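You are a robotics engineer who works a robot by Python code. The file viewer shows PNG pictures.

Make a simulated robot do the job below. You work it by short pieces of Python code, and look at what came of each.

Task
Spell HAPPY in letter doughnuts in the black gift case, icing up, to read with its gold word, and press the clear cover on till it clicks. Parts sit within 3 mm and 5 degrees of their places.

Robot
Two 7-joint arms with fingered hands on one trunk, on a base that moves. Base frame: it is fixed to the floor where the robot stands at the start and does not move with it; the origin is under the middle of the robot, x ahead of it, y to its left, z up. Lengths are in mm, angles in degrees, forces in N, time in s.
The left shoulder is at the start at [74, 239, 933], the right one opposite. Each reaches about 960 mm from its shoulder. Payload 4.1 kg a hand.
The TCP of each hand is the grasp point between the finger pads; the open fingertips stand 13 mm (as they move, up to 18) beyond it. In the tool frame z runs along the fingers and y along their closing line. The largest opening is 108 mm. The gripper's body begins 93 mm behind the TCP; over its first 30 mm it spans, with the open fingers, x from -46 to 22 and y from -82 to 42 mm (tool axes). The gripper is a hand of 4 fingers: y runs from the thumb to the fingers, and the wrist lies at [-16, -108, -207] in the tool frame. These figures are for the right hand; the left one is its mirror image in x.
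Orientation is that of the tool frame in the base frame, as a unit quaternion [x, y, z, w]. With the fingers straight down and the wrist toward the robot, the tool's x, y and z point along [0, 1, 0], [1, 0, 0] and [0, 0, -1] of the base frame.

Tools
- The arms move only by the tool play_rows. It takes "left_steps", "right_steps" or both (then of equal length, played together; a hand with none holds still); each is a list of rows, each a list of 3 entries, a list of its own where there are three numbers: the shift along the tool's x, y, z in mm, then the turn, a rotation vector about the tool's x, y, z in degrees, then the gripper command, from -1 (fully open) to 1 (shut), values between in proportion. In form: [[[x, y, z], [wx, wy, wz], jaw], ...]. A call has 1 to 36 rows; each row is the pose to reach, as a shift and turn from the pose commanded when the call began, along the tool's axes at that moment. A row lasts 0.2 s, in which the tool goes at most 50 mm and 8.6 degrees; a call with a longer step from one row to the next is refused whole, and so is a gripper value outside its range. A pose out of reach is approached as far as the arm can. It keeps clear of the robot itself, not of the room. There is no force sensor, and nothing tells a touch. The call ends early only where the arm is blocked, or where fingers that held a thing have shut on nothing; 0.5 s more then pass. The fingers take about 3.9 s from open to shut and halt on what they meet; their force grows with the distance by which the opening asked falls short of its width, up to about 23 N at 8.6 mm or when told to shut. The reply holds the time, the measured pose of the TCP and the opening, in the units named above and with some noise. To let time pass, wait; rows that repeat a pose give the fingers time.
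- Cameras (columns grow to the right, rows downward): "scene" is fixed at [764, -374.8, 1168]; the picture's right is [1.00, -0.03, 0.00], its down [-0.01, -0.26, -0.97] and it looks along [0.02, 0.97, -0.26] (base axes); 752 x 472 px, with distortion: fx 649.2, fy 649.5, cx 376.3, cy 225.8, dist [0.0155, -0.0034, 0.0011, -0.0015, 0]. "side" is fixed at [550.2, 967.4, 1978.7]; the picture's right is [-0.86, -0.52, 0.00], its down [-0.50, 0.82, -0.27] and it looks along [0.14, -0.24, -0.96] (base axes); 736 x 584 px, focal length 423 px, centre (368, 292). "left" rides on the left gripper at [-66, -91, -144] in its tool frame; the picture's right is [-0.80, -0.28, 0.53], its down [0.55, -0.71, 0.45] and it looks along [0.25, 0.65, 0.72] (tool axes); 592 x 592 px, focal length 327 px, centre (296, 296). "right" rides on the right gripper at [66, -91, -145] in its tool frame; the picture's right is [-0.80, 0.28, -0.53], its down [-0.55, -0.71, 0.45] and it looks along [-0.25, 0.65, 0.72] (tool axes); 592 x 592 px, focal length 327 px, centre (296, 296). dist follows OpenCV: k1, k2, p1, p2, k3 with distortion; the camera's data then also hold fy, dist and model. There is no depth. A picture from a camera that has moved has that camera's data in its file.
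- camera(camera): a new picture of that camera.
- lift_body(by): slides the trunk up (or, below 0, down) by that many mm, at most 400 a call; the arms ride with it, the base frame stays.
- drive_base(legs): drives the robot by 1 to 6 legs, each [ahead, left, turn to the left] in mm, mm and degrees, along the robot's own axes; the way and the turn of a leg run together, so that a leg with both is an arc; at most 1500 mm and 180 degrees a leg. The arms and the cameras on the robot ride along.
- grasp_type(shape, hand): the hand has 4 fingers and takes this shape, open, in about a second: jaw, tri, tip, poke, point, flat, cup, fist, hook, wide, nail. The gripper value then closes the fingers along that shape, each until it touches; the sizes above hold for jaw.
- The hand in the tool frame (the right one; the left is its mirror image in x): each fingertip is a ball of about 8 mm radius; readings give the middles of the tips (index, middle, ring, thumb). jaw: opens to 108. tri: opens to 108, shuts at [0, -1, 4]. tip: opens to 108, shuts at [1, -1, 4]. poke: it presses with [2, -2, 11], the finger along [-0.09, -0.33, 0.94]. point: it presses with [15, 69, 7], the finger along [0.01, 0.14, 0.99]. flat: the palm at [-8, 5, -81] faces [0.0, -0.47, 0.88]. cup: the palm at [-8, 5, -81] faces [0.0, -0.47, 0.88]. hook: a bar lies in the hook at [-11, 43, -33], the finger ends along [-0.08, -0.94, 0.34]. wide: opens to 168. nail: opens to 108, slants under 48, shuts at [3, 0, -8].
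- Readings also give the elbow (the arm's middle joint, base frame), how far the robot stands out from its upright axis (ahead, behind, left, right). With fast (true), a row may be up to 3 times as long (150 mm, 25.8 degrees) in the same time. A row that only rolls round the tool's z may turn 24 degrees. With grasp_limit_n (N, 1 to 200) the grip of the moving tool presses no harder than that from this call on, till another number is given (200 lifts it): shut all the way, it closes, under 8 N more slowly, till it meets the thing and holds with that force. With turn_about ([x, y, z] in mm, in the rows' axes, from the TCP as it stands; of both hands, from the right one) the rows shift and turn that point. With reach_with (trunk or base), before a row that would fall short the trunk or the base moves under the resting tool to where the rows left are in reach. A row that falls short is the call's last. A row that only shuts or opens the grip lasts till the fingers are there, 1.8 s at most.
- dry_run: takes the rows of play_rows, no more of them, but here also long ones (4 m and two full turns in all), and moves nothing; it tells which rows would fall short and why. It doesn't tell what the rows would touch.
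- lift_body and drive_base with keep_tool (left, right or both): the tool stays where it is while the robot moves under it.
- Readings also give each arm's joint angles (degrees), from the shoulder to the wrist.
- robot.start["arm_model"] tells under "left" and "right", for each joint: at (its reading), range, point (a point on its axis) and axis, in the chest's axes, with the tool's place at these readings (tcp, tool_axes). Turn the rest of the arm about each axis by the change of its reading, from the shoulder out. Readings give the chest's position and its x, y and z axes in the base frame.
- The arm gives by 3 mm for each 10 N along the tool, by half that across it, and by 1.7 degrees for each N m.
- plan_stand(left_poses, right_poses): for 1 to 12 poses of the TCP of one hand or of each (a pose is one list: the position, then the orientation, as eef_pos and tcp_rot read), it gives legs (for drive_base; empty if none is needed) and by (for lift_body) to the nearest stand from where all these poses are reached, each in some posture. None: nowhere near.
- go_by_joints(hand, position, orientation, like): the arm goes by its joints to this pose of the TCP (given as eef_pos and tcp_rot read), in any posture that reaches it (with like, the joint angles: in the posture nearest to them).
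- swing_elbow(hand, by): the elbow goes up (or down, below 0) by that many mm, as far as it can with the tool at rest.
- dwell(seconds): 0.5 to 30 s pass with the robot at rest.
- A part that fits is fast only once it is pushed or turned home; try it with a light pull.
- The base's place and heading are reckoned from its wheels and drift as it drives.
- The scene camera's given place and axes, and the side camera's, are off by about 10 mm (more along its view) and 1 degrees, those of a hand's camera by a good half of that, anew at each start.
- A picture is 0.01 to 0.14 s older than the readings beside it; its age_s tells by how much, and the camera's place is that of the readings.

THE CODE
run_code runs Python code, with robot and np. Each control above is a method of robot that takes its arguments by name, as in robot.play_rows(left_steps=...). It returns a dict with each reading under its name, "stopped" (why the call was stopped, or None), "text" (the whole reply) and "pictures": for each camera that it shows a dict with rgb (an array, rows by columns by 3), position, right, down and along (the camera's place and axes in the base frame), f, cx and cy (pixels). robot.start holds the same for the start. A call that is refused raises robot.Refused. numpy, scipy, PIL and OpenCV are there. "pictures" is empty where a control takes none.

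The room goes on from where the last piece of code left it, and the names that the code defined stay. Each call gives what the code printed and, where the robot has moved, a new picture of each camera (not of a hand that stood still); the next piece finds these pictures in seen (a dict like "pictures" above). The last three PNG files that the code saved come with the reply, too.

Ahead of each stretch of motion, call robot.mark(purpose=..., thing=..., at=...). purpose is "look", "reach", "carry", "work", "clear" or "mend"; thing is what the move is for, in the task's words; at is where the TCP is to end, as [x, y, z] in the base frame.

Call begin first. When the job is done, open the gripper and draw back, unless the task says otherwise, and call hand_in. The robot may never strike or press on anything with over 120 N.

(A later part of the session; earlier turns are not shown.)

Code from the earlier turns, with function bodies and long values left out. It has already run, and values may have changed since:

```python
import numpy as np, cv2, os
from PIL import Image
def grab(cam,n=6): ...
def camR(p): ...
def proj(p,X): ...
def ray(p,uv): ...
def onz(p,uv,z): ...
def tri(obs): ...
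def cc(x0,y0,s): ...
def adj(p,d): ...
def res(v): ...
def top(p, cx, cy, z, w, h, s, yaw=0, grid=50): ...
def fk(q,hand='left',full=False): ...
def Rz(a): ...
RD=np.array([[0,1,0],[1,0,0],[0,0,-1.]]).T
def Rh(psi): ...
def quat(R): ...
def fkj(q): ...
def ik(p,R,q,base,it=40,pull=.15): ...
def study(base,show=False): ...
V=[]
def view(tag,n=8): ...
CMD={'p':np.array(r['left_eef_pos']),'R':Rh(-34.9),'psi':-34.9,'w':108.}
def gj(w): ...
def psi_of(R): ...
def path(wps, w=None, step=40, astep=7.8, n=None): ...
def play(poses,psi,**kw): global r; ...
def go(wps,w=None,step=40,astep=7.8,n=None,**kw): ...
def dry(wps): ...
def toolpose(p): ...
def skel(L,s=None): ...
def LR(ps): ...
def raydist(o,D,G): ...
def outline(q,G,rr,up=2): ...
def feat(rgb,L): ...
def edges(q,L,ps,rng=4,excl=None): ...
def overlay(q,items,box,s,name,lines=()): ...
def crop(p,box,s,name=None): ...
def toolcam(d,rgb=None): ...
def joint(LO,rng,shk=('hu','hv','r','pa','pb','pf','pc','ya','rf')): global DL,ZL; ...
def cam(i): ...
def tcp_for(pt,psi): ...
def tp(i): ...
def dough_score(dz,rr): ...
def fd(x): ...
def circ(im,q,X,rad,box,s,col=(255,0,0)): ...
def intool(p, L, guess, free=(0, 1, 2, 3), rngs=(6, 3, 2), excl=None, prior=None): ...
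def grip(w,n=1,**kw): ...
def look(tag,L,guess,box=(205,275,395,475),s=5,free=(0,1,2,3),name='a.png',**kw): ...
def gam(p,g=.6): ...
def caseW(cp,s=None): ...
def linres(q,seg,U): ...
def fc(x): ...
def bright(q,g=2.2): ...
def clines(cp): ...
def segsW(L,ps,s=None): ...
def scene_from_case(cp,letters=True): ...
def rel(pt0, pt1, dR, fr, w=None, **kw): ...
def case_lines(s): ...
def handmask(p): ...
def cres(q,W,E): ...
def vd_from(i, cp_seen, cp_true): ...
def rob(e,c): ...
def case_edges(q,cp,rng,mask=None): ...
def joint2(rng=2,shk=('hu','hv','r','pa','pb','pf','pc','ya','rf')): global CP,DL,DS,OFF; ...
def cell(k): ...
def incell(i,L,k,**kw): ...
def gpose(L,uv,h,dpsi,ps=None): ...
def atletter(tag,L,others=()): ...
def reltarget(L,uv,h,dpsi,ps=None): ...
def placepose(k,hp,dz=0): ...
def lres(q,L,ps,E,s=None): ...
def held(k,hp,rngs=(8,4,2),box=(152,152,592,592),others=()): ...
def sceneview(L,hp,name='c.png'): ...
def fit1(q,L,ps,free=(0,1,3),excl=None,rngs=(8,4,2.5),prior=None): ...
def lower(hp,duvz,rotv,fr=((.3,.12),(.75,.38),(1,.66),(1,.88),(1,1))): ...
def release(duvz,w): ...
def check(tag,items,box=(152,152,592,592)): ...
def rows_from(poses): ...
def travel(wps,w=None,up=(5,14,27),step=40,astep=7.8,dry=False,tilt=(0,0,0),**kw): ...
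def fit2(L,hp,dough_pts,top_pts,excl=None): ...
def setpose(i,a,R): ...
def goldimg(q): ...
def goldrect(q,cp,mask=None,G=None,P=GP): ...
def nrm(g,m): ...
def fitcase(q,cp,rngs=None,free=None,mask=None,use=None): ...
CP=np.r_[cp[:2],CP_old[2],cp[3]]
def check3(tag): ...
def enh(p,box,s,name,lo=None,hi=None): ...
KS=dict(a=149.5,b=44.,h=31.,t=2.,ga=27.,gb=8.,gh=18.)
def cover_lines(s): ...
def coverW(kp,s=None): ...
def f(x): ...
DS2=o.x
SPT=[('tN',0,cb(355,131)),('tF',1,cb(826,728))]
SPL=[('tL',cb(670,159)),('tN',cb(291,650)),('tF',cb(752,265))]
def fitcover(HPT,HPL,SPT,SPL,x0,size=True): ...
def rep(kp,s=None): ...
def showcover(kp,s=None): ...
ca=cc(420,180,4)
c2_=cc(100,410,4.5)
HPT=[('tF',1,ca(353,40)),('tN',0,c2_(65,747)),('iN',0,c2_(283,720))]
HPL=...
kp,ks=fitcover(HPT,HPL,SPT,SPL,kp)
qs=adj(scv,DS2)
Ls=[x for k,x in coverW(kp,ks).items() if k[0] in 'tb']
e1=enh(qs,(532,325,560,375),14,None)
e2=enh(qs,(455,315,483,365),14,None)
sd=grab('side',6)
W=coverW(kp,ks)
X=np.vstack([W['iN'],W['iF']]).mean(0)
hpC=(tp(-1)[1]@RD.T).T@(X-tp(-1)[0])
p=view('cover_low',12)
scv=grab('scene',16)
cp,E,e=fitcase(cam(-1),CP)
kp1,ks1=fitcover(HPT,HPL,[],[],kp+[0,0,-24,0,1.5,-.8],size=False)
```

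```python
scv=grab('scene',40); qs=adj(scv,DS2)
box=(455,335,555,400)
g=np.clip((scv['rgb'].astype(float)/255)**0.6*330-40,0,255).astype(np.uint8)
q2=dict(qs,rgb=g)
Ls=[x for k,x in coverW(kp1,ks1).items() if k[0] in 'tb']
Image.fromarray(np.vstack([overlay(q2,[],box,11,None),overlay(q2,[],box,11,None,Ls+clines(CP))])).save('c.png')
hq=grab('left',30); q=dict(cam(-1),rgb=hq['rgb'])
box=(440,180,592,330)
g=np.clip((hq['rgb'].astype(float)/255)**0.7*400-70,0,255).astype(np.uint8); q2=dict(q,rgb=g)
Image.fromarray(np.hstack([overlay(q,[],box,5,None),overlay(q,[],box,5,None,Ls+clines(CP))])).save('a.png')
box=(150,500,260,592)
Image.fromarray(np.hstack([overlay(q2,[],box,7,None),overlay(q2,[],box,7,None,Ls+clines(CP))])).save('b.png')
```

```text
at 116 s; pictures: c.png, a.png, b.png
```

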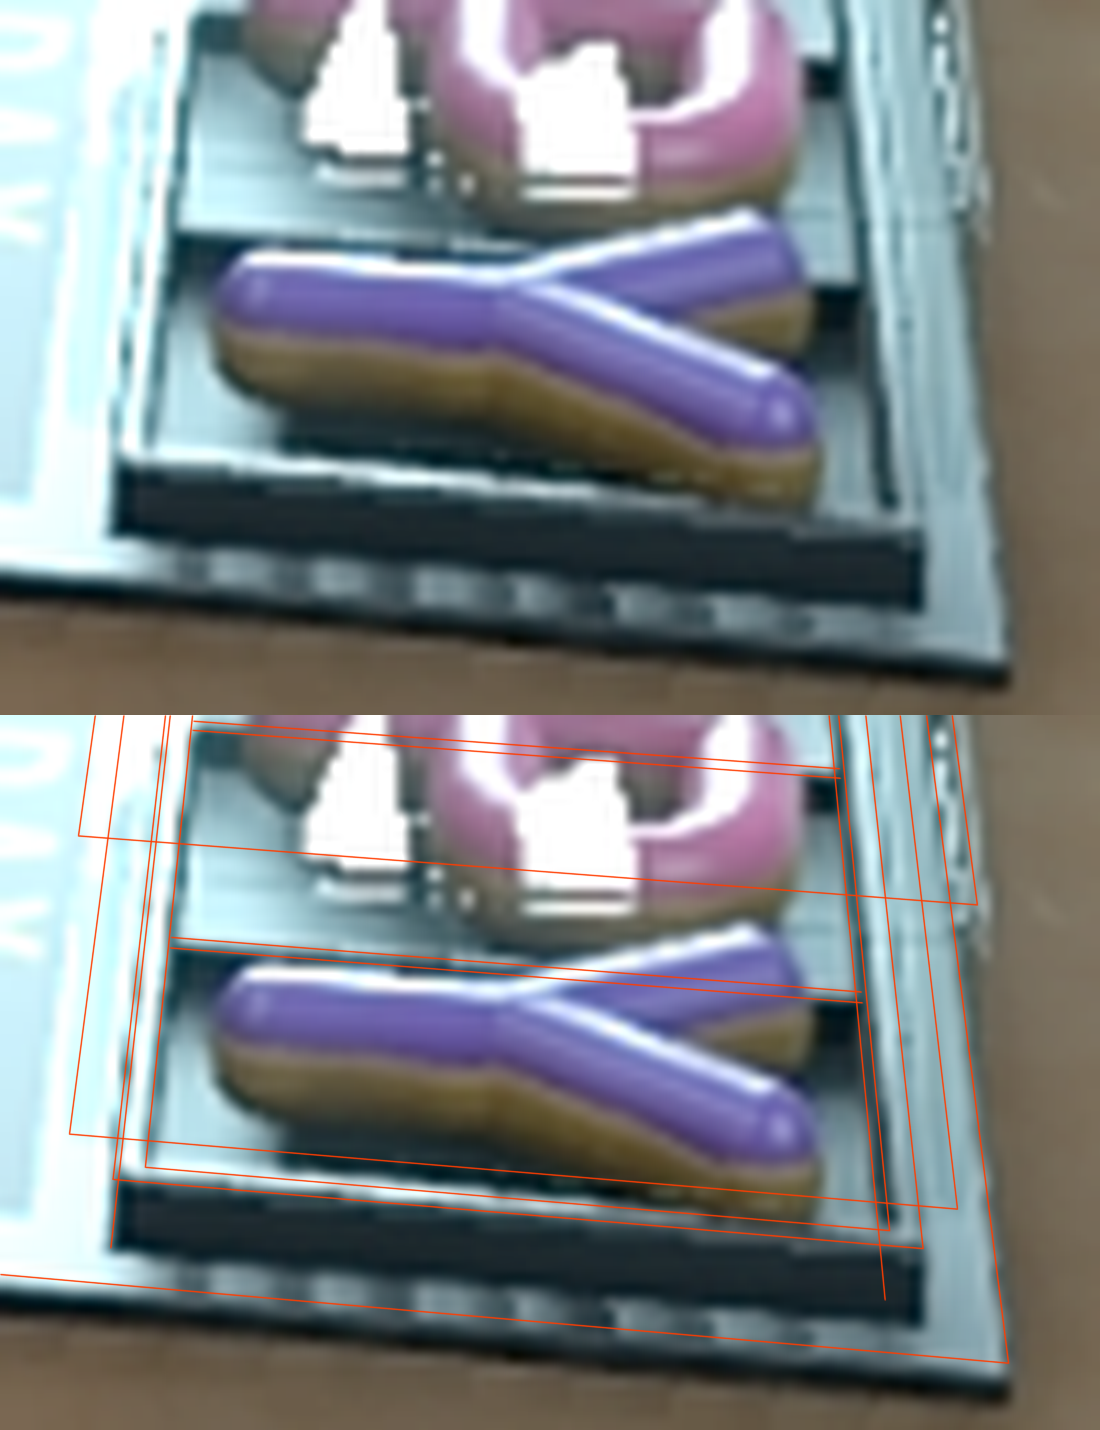

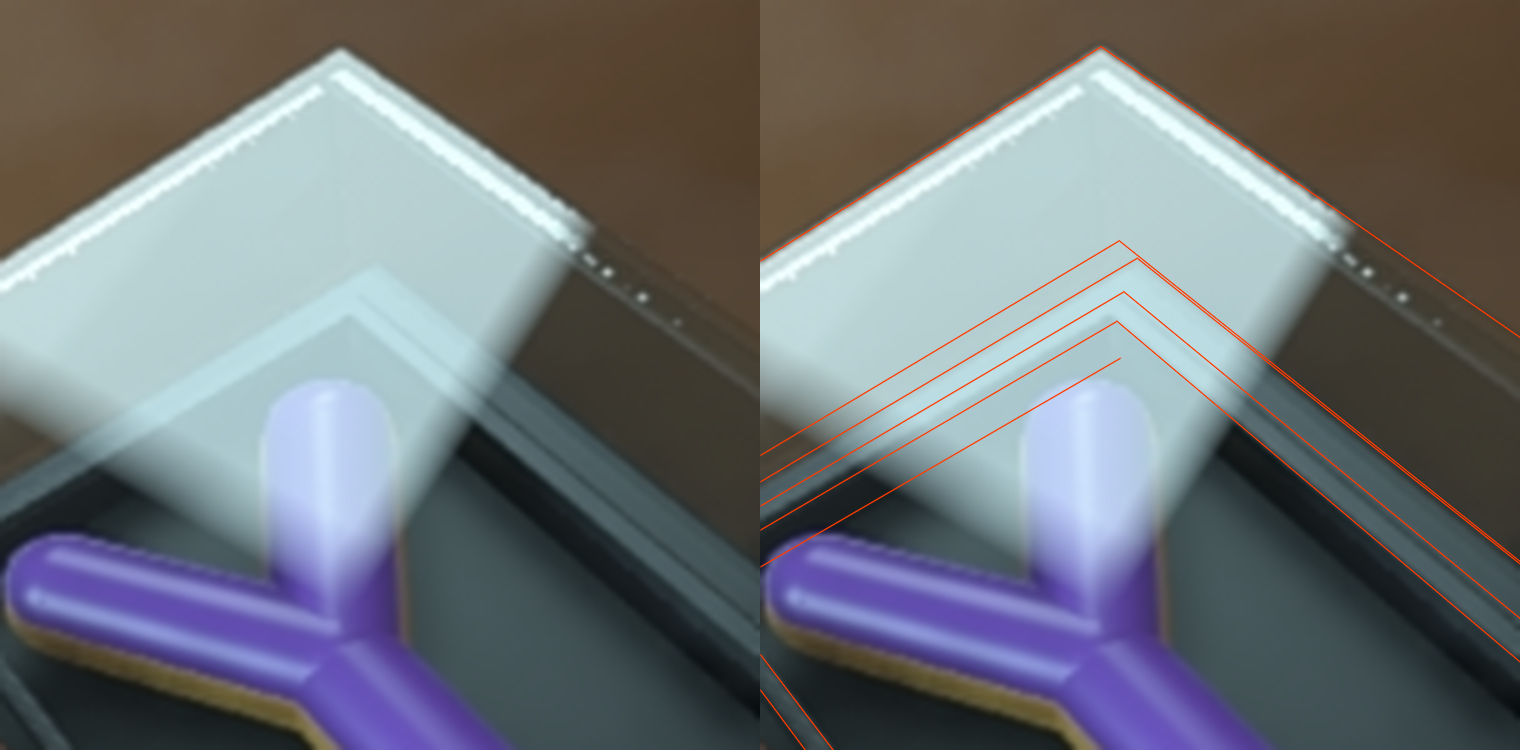

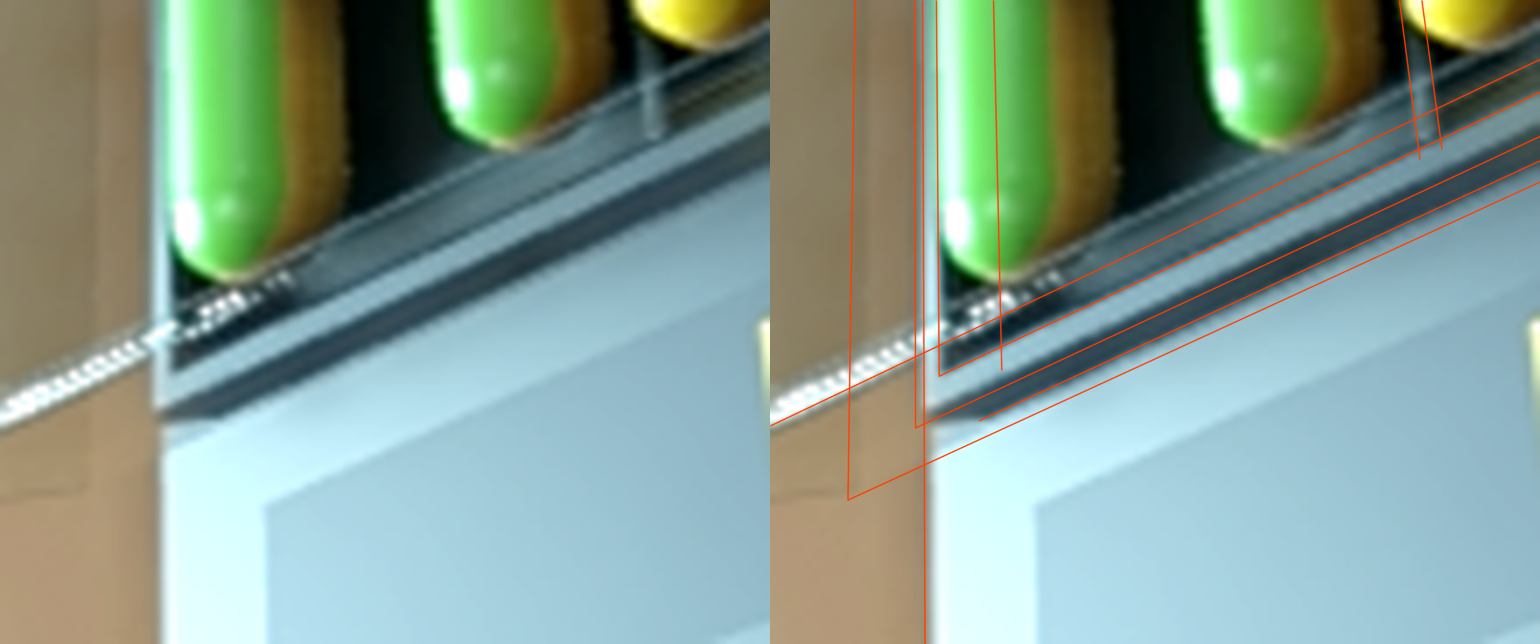

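```python
lower(hpC,(0.4,0.2,-11.5),(0,0,0.05),fr=((.6,.15),(1,.38),(1,.62),(1,.84),(1,1)))
def chk(tag,x0,show=True):
    global scv,kp1,ks1
    p=view(tag,12); p['cmd']=dict(CMD); scv=grab('scene',16); p['scv']=scv
    cp,E,e=fitcase(cam(-1),CP); print('case seen',cp-CP,len(E),e); vd_from(-1,cp,CP)
    print('tcp in case',LR(CP).T@(tp(-1)[0]-CP[:3]))
    kp1,ks1=fitcover(HPT,HPL,[],[],x0,size=False)
    if show: showcover(kp1,ks1)
V[-1]['scv']=scv
print('tcp in case before',LR(CP).T@(tp(-1)[0]-CP[:3]))
chk('cover_on',kp1+[0,0,-11,0,0,0])
```

```text
rows 5 stopped None pos [952.6, 419.3, 853.6] err [-2.23 -1.29  0.62] [0.07 0.01 0.01] w 7.2 
 tips [[-12.9, 7.2, 3.3], [10.1, 9.8, 4.7], [27.1, -4.6, -70.8], [0.7, -18.3, 3.1]] q [16.6, 22.7, 3.7, 89.8, 6.4, -71.8, 26.2] chest [151.3, 399.7, 1302.3]
tcp in case before [-0.46  4.44 59.78]
case seen [-0.53 -2.79  0.46 -6.17] 104 0.39051228412770456
tcp in case [-1.19  5.36 47.8 ]
[948.49 422.39 839.81  -5.54   0.03  -0.16 147.41  43.85  33.     2.  ] 
 [-0.01 -0.66 -0.33  1.96  0.53 -3.48 -0.43 -0.63  1.07 -0.32  1.58  0.25  0.41  0.54  0.87  0.34 -0.11  0.03 -0.24 -5.18 -0.01  0.09 -0.04 -0.14]
rim mid [-0.99  0.32  0.94] rot [ 0.04 -0.16  6.15] 
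 [[-141.09  -56.87    0.51]
 [ 148.07  -25.7     1.33]
 [-150.06   26.35    0.55]
 [ 139.1    57.51    1.37]]
at 118 s; pictures: scene, left, side, a.png, b.png, c.png
```

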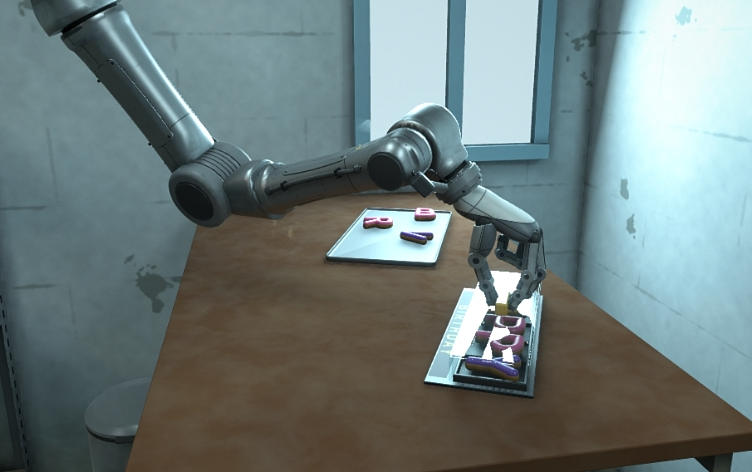

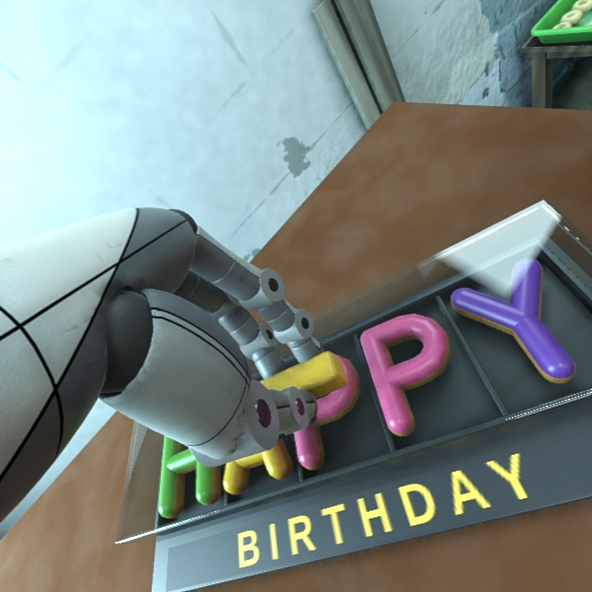

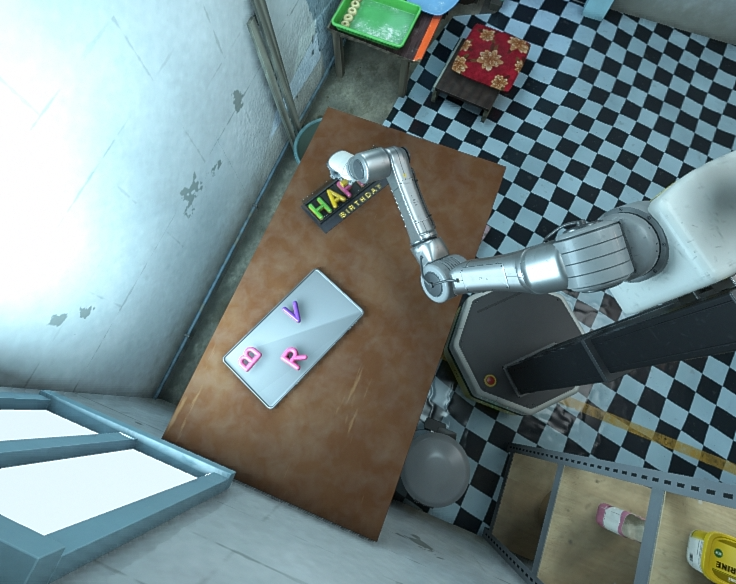

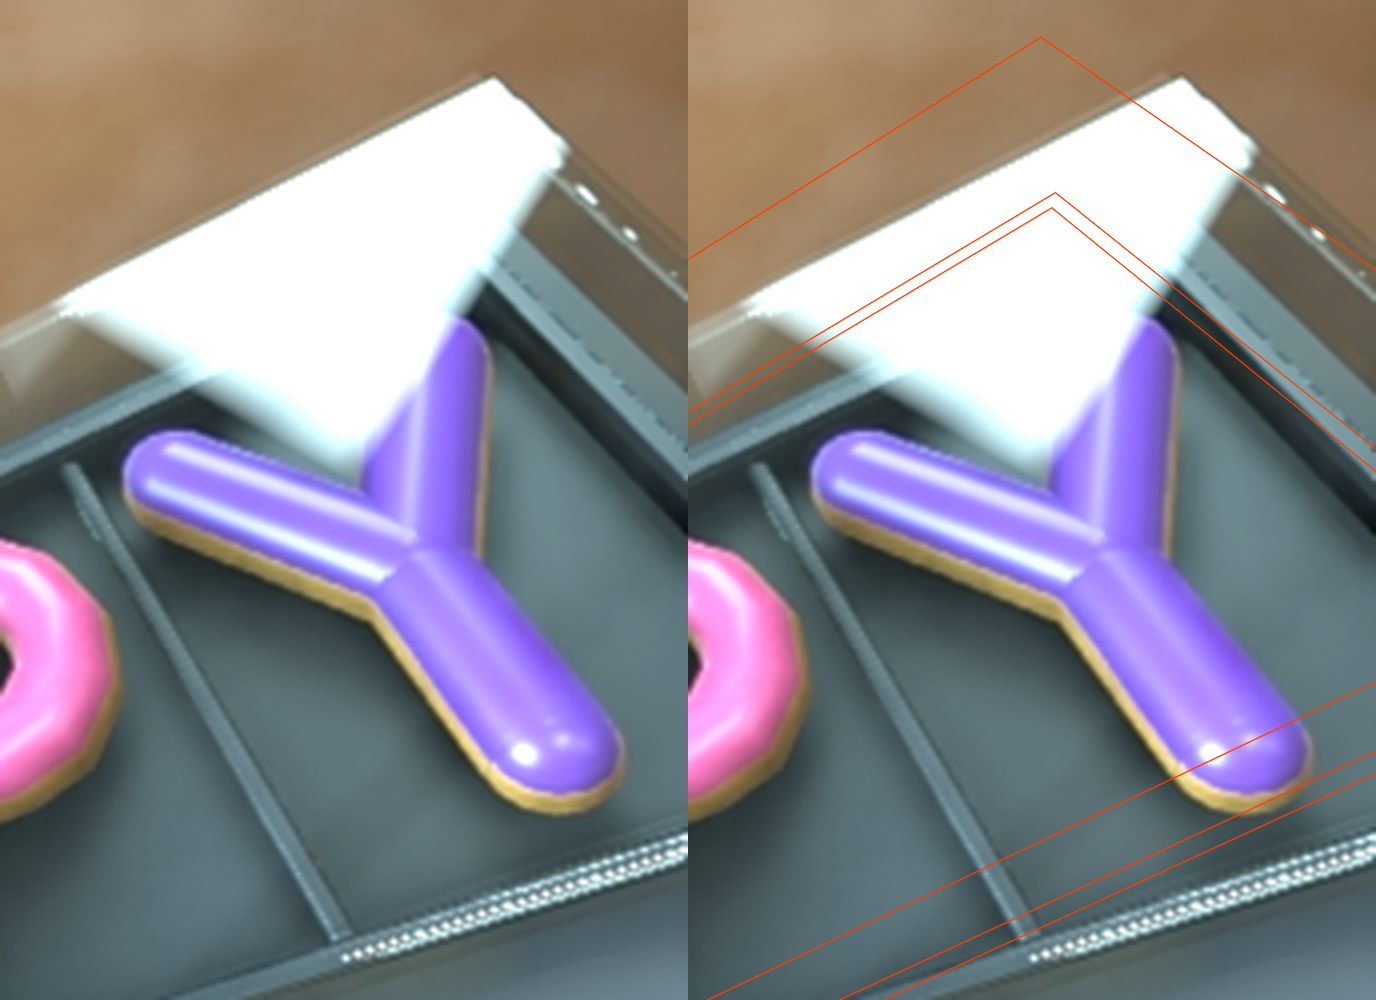

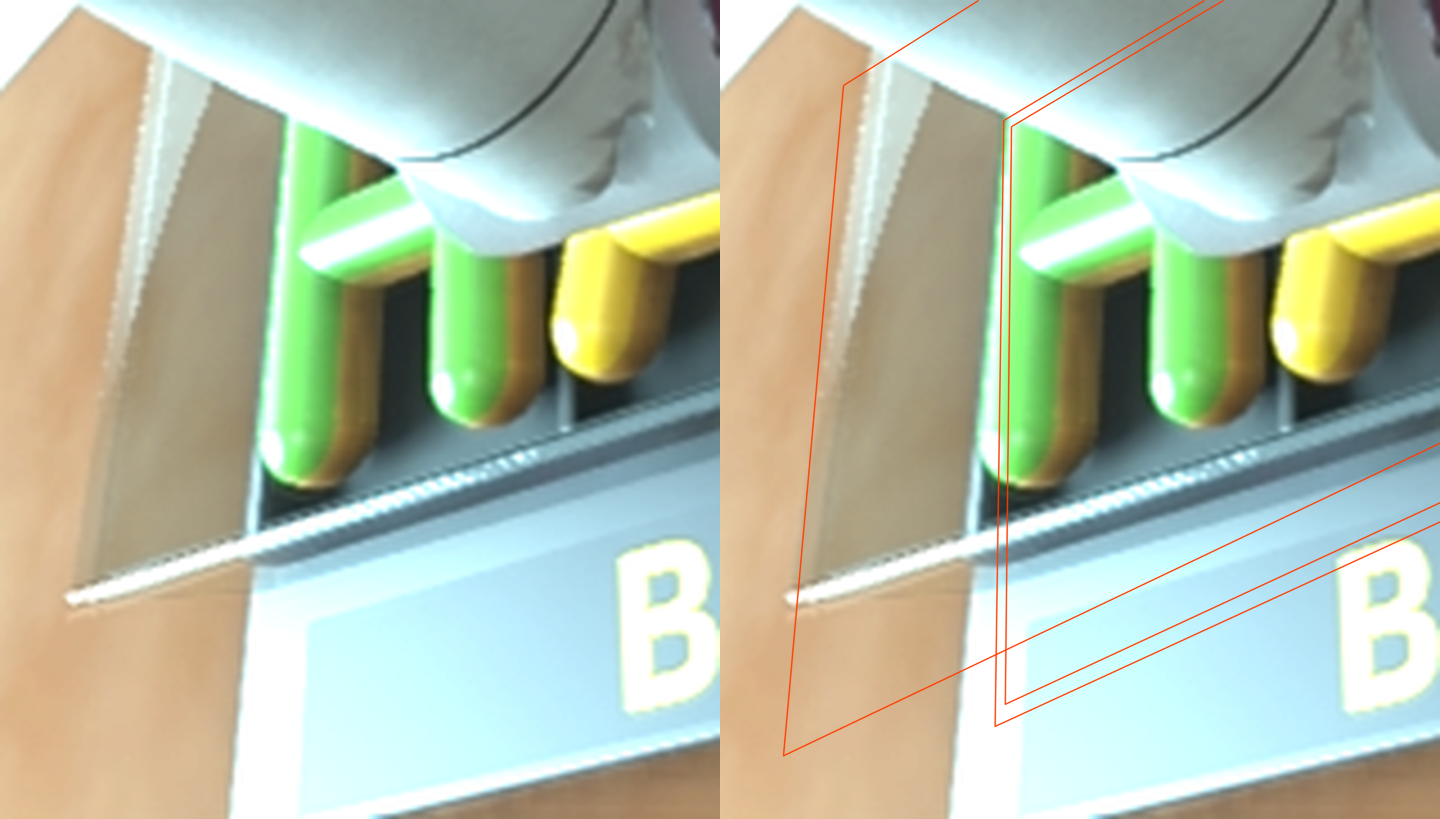

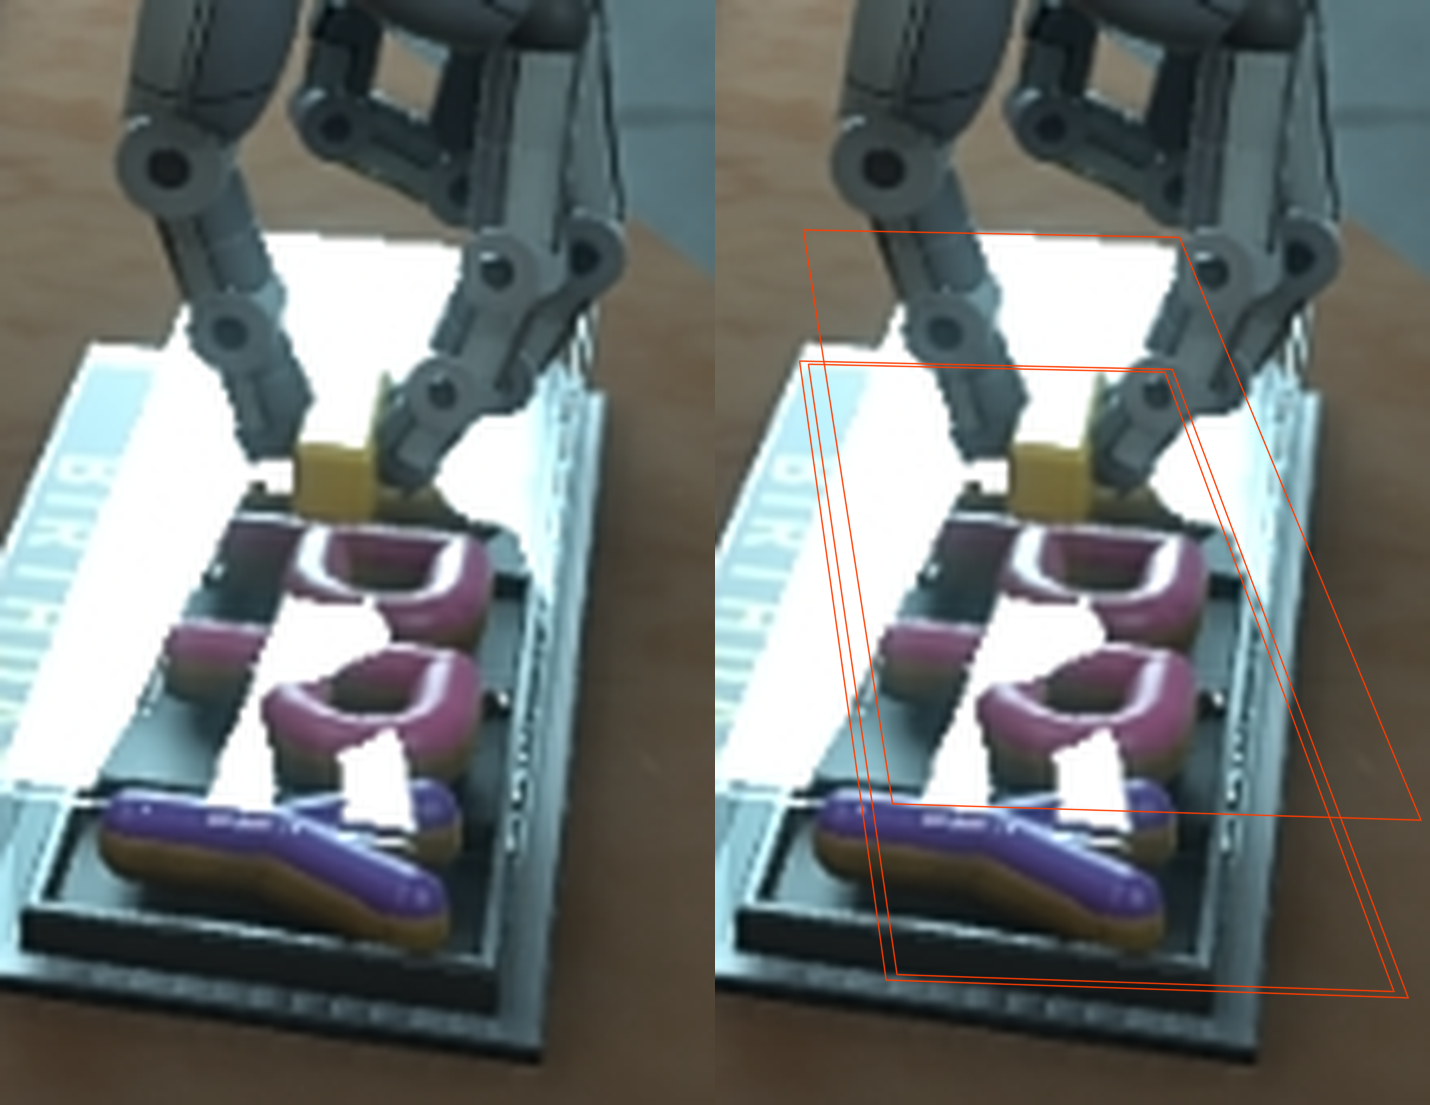

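```python
a=robot.camera(camera='left'); print(a['text'])
hq=grab('left',10)
a2=robot.camera(camera='left'); print(a2['text'][:200])
Image.fromarray(bright(hq,1.5)['rgb']).crop((92,172,592,592)).resize((1500,1260),Image.LANCZOS).save('a.png')
d=np.abs(hq['rgb'].astype(int)-V[-1]['rgb']).max(2); Image.fromarray(np.clip(d*5,0,255).astype(np.uint8)).save('b.png')
```

```text
taken
taken
at 118 s; pictures: a.png, b.png
```

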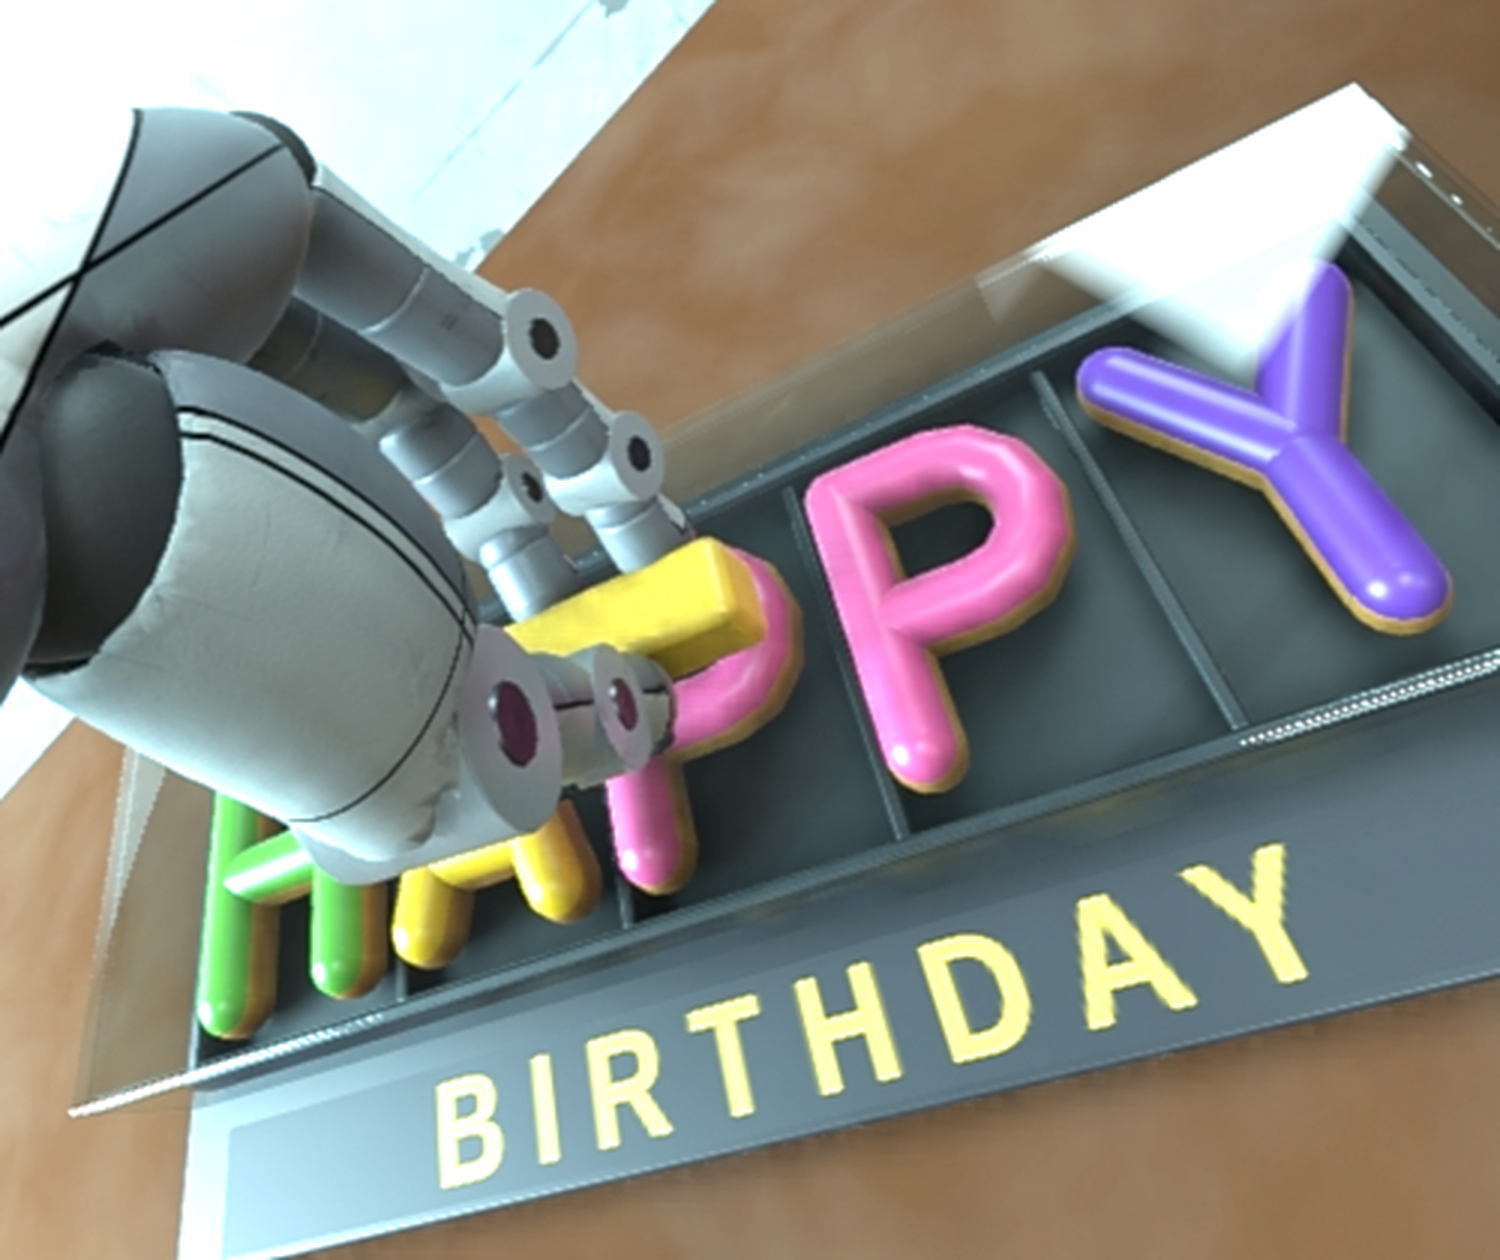

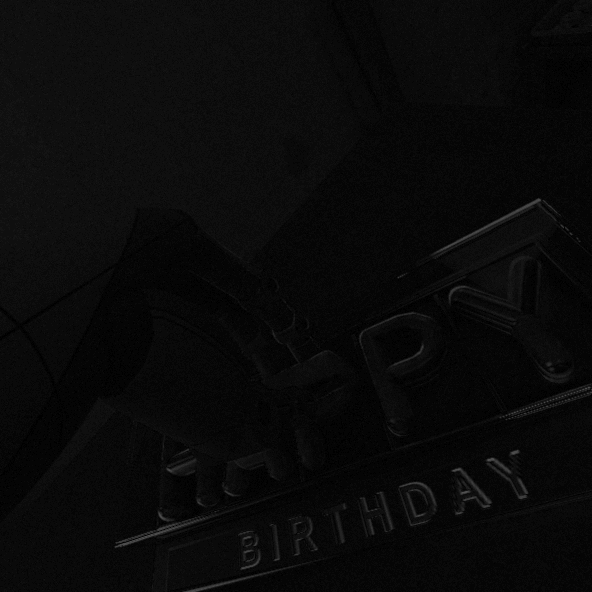

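```python
CP_old=CP.copy()
p=view('cover_on2',20); p['cmd']=dict(CMD); scv=grab('scene',30); p['scv']=scv
cp,E,e=fitcase(cam(-1),CP+[-0.5,-2.8,0.5,-6.2]); print(cp-CP,len(E),e)
CP=cp-[0.6,-0.5,0,0]; CP[2]=CP_old[2]; vd_from(-1,cp,CP); print(CP)
for k,L in enumerate('HAPPY'):
    try: incell(-1,L,k,rngs=(4,3,2))
    except Exception as ex: print(L,ex)
kp2=np.r_[CP[:2],CP[2]+33,CP[3],0,0]
Ls=[x for k,x in coverW(kp2,KS).items() if k[0] in 'tb']
q=cam(-1); qs=adj(scv,DS2)
box=(440,180,592,430); Image.fromarray(np.hstack([overlay(q,[],box,5,None),overlay(q,[],box,5,None,Ls)])).save('a.png')
box=(100,410,220,592); q2=bright(q,1.6); Image.fromarray(np.hstack([overlay(q2,[],box,6,None),overlay(q2,[],box,6,None,Ls)])).save('b.png')
box=(420,260,555,400); Image.fromarray(np.hstack([overlay(qs,[],box,6,None),overlay(qs,[],box,6,None,Ls+clines(CP))])).save('c.png')
```

```text
[-0.52 -2.77  0.46 -6.2 ] 98 0.30522129138094545
[946.85 419.12 805.87 -17.9 ]
numpy/_core/fromnumeric.py:3860: RuntimeWarning: Mean of empty slice.
  return _methods._mean(a, axis=axis, dtype=dtype,
numpy/_core/_methods.py:144: RuntimeWarning: invalid value encountered in scalar divide
  ret = ret.dtype.type(ret / rcount)
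case [-0. -0.  0.  0.] 98 0.31 | H uvz [0. 0. 0.] yaw 0.0 0 nan
case [ 0.  0. -0. -0.] 98 0.31 | A uvz [-0.18 -1.23  0.  ] yaw 0.46 36 0.11
case [-0. -0.  0.  0.] 98 0.31 | P uvz [-2.56  0.15  0.  ] yaw -7.73 23 0.2
case [ 0.  0. -0.  0.] 98 0.31 | P uvz [-0.73 -0.85  0.  ] yaw -0.28 164 0.15
case [ 0.  0.  0. -0.] 98 0.31 | Y uvz [-8.47 -2.53  0.  ] yaw -15.32 52 0.24
at 118 s; pictures: a.png, b.png, c.png
```

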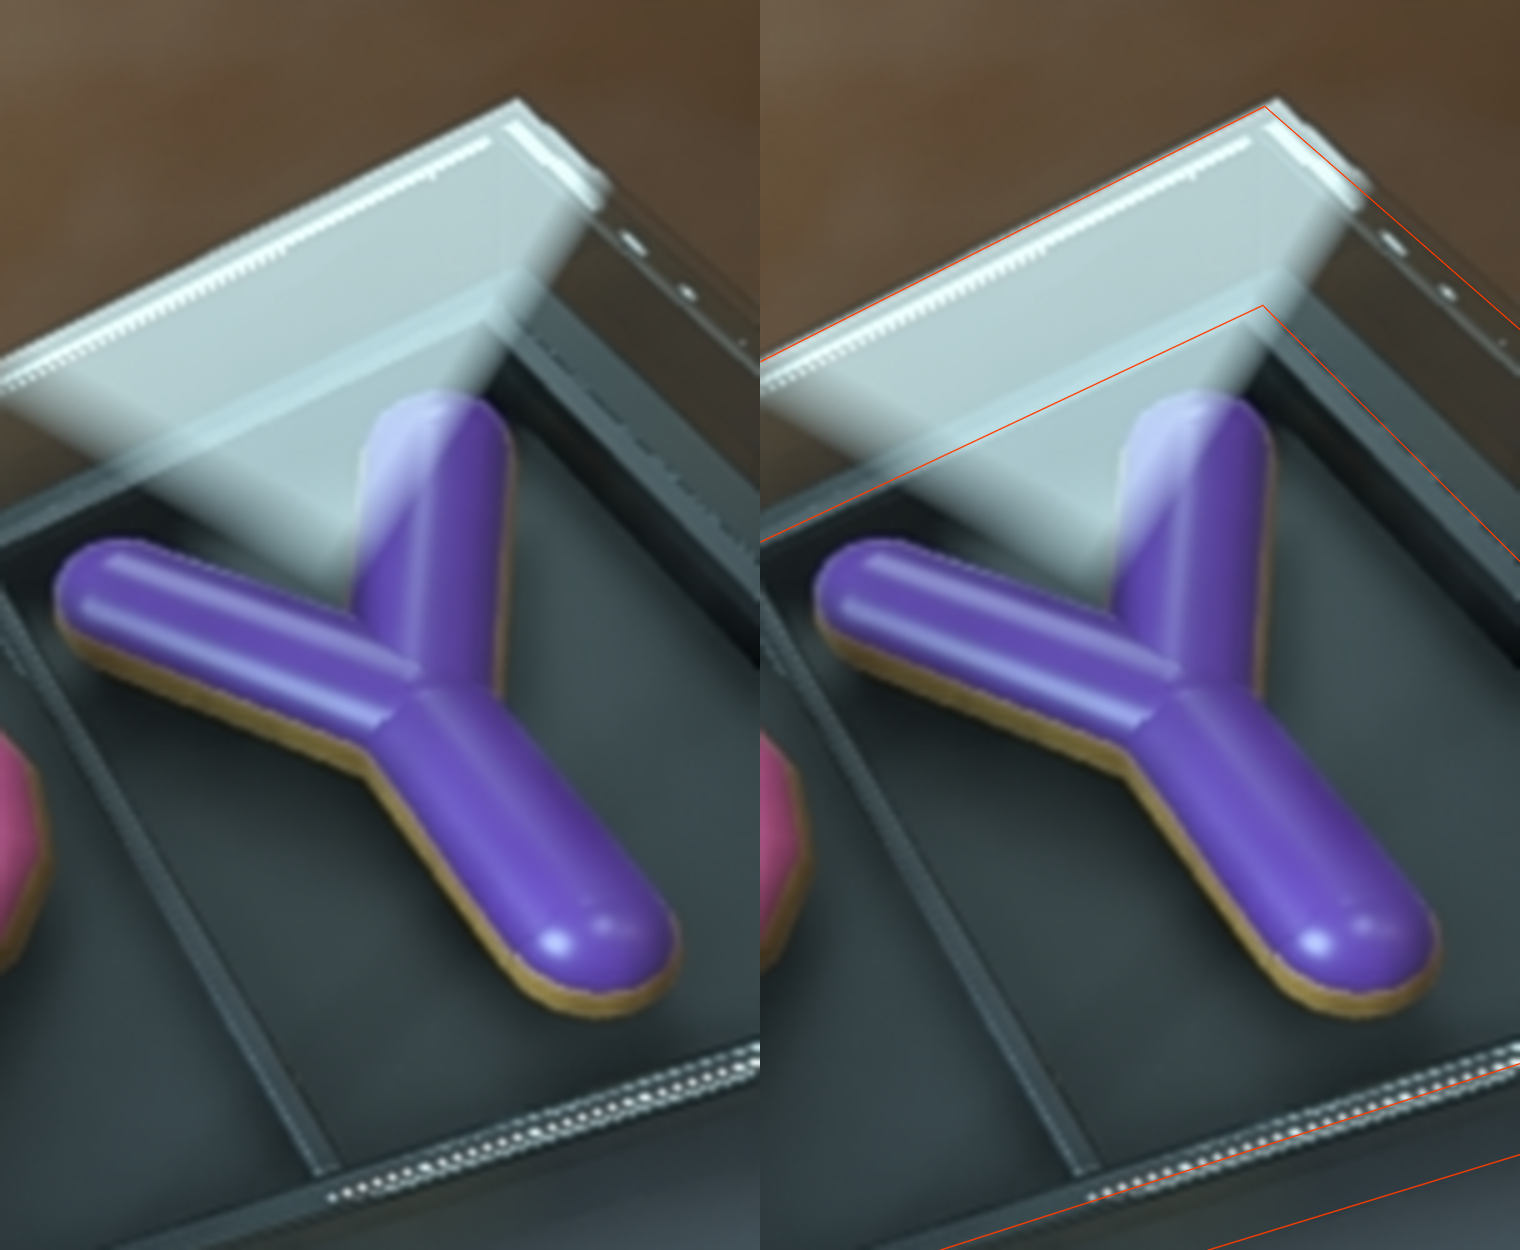

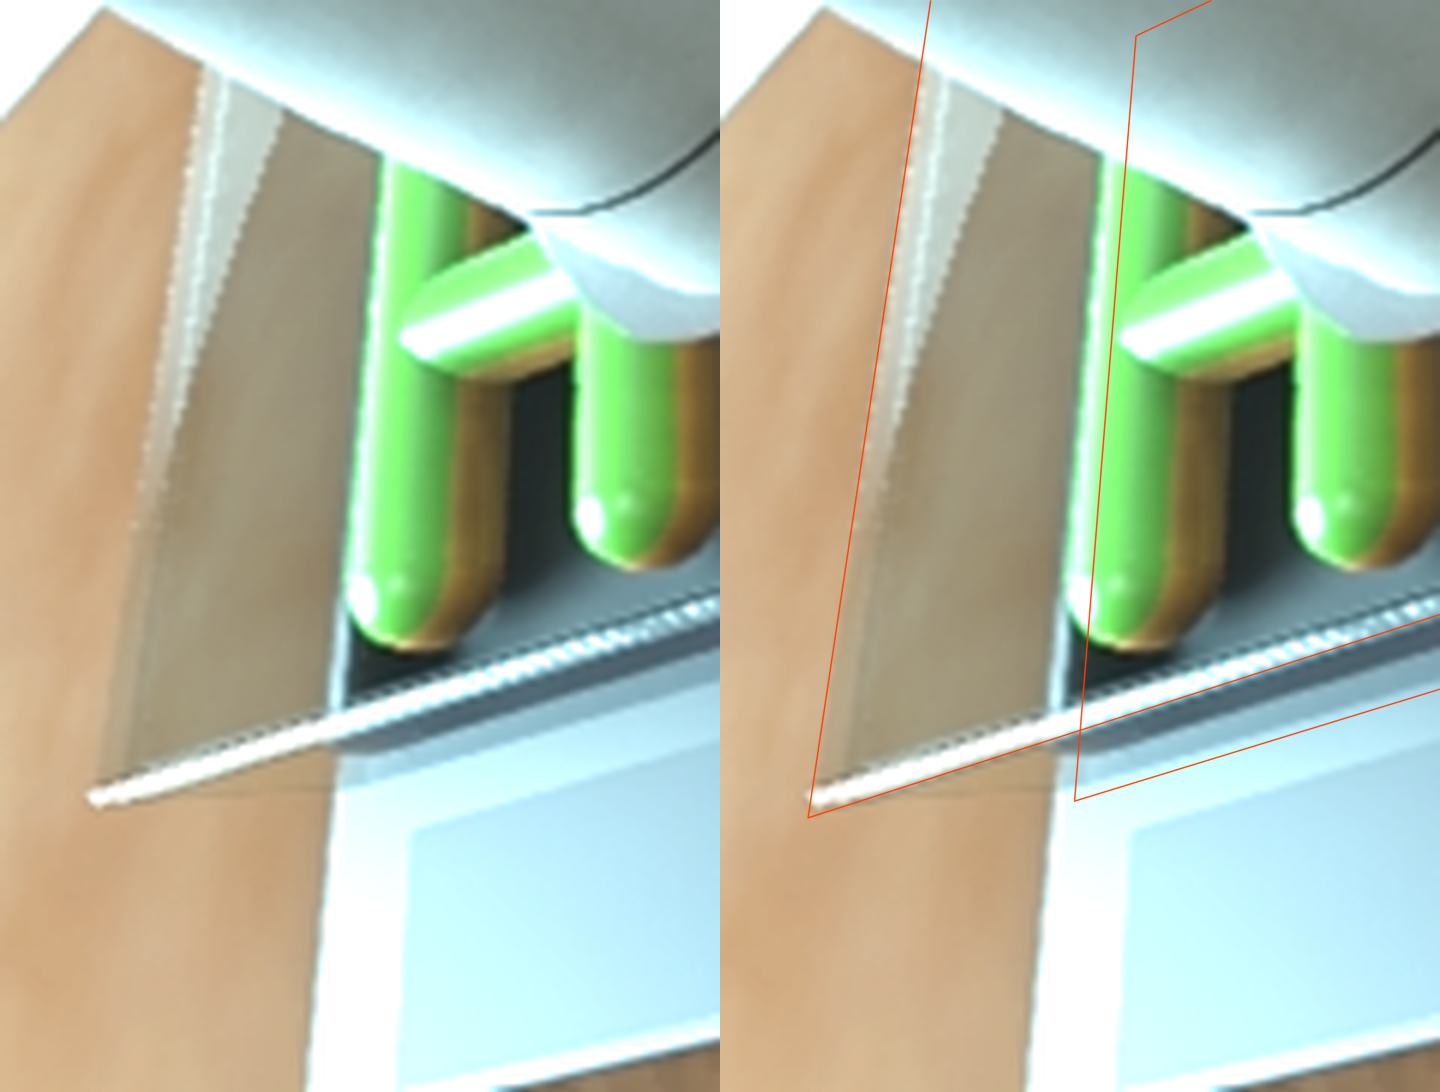

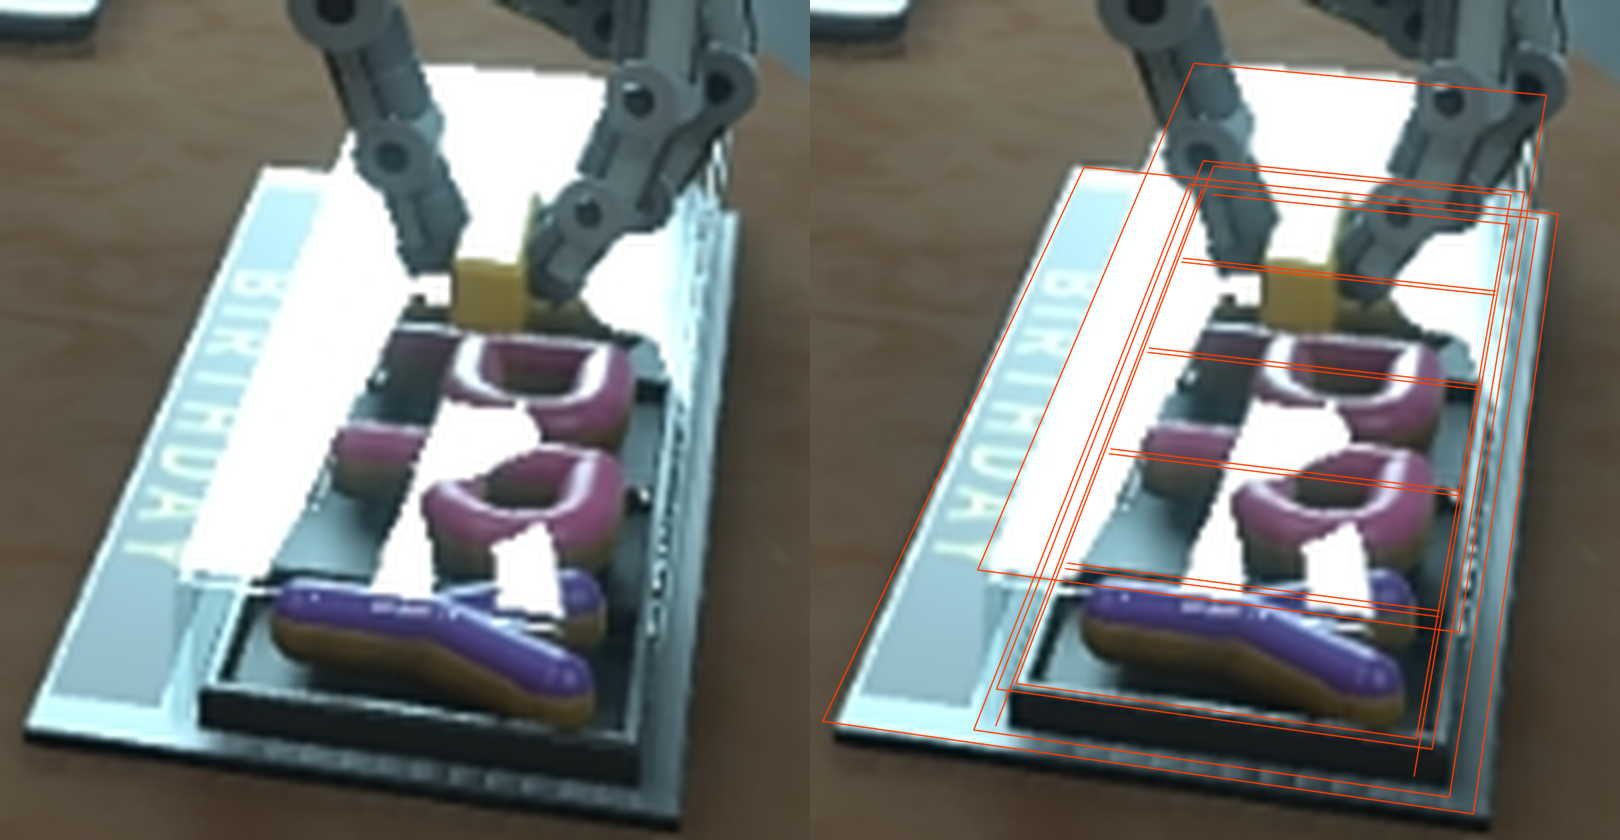

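```python
q=bright(cam(-1),1.4)
its=[(L,np.r_[cell(k),CP[3]],None) for k,L in enumerate('HAPPY')]
overlay(q,its,(280,220,592,490),5,'a.png',clines(CP))
overlay(q,its,(140,380,370,592),6,'b.png',clines(CP));
```

```text
at 118 s; pictures: a.png, b.png
```

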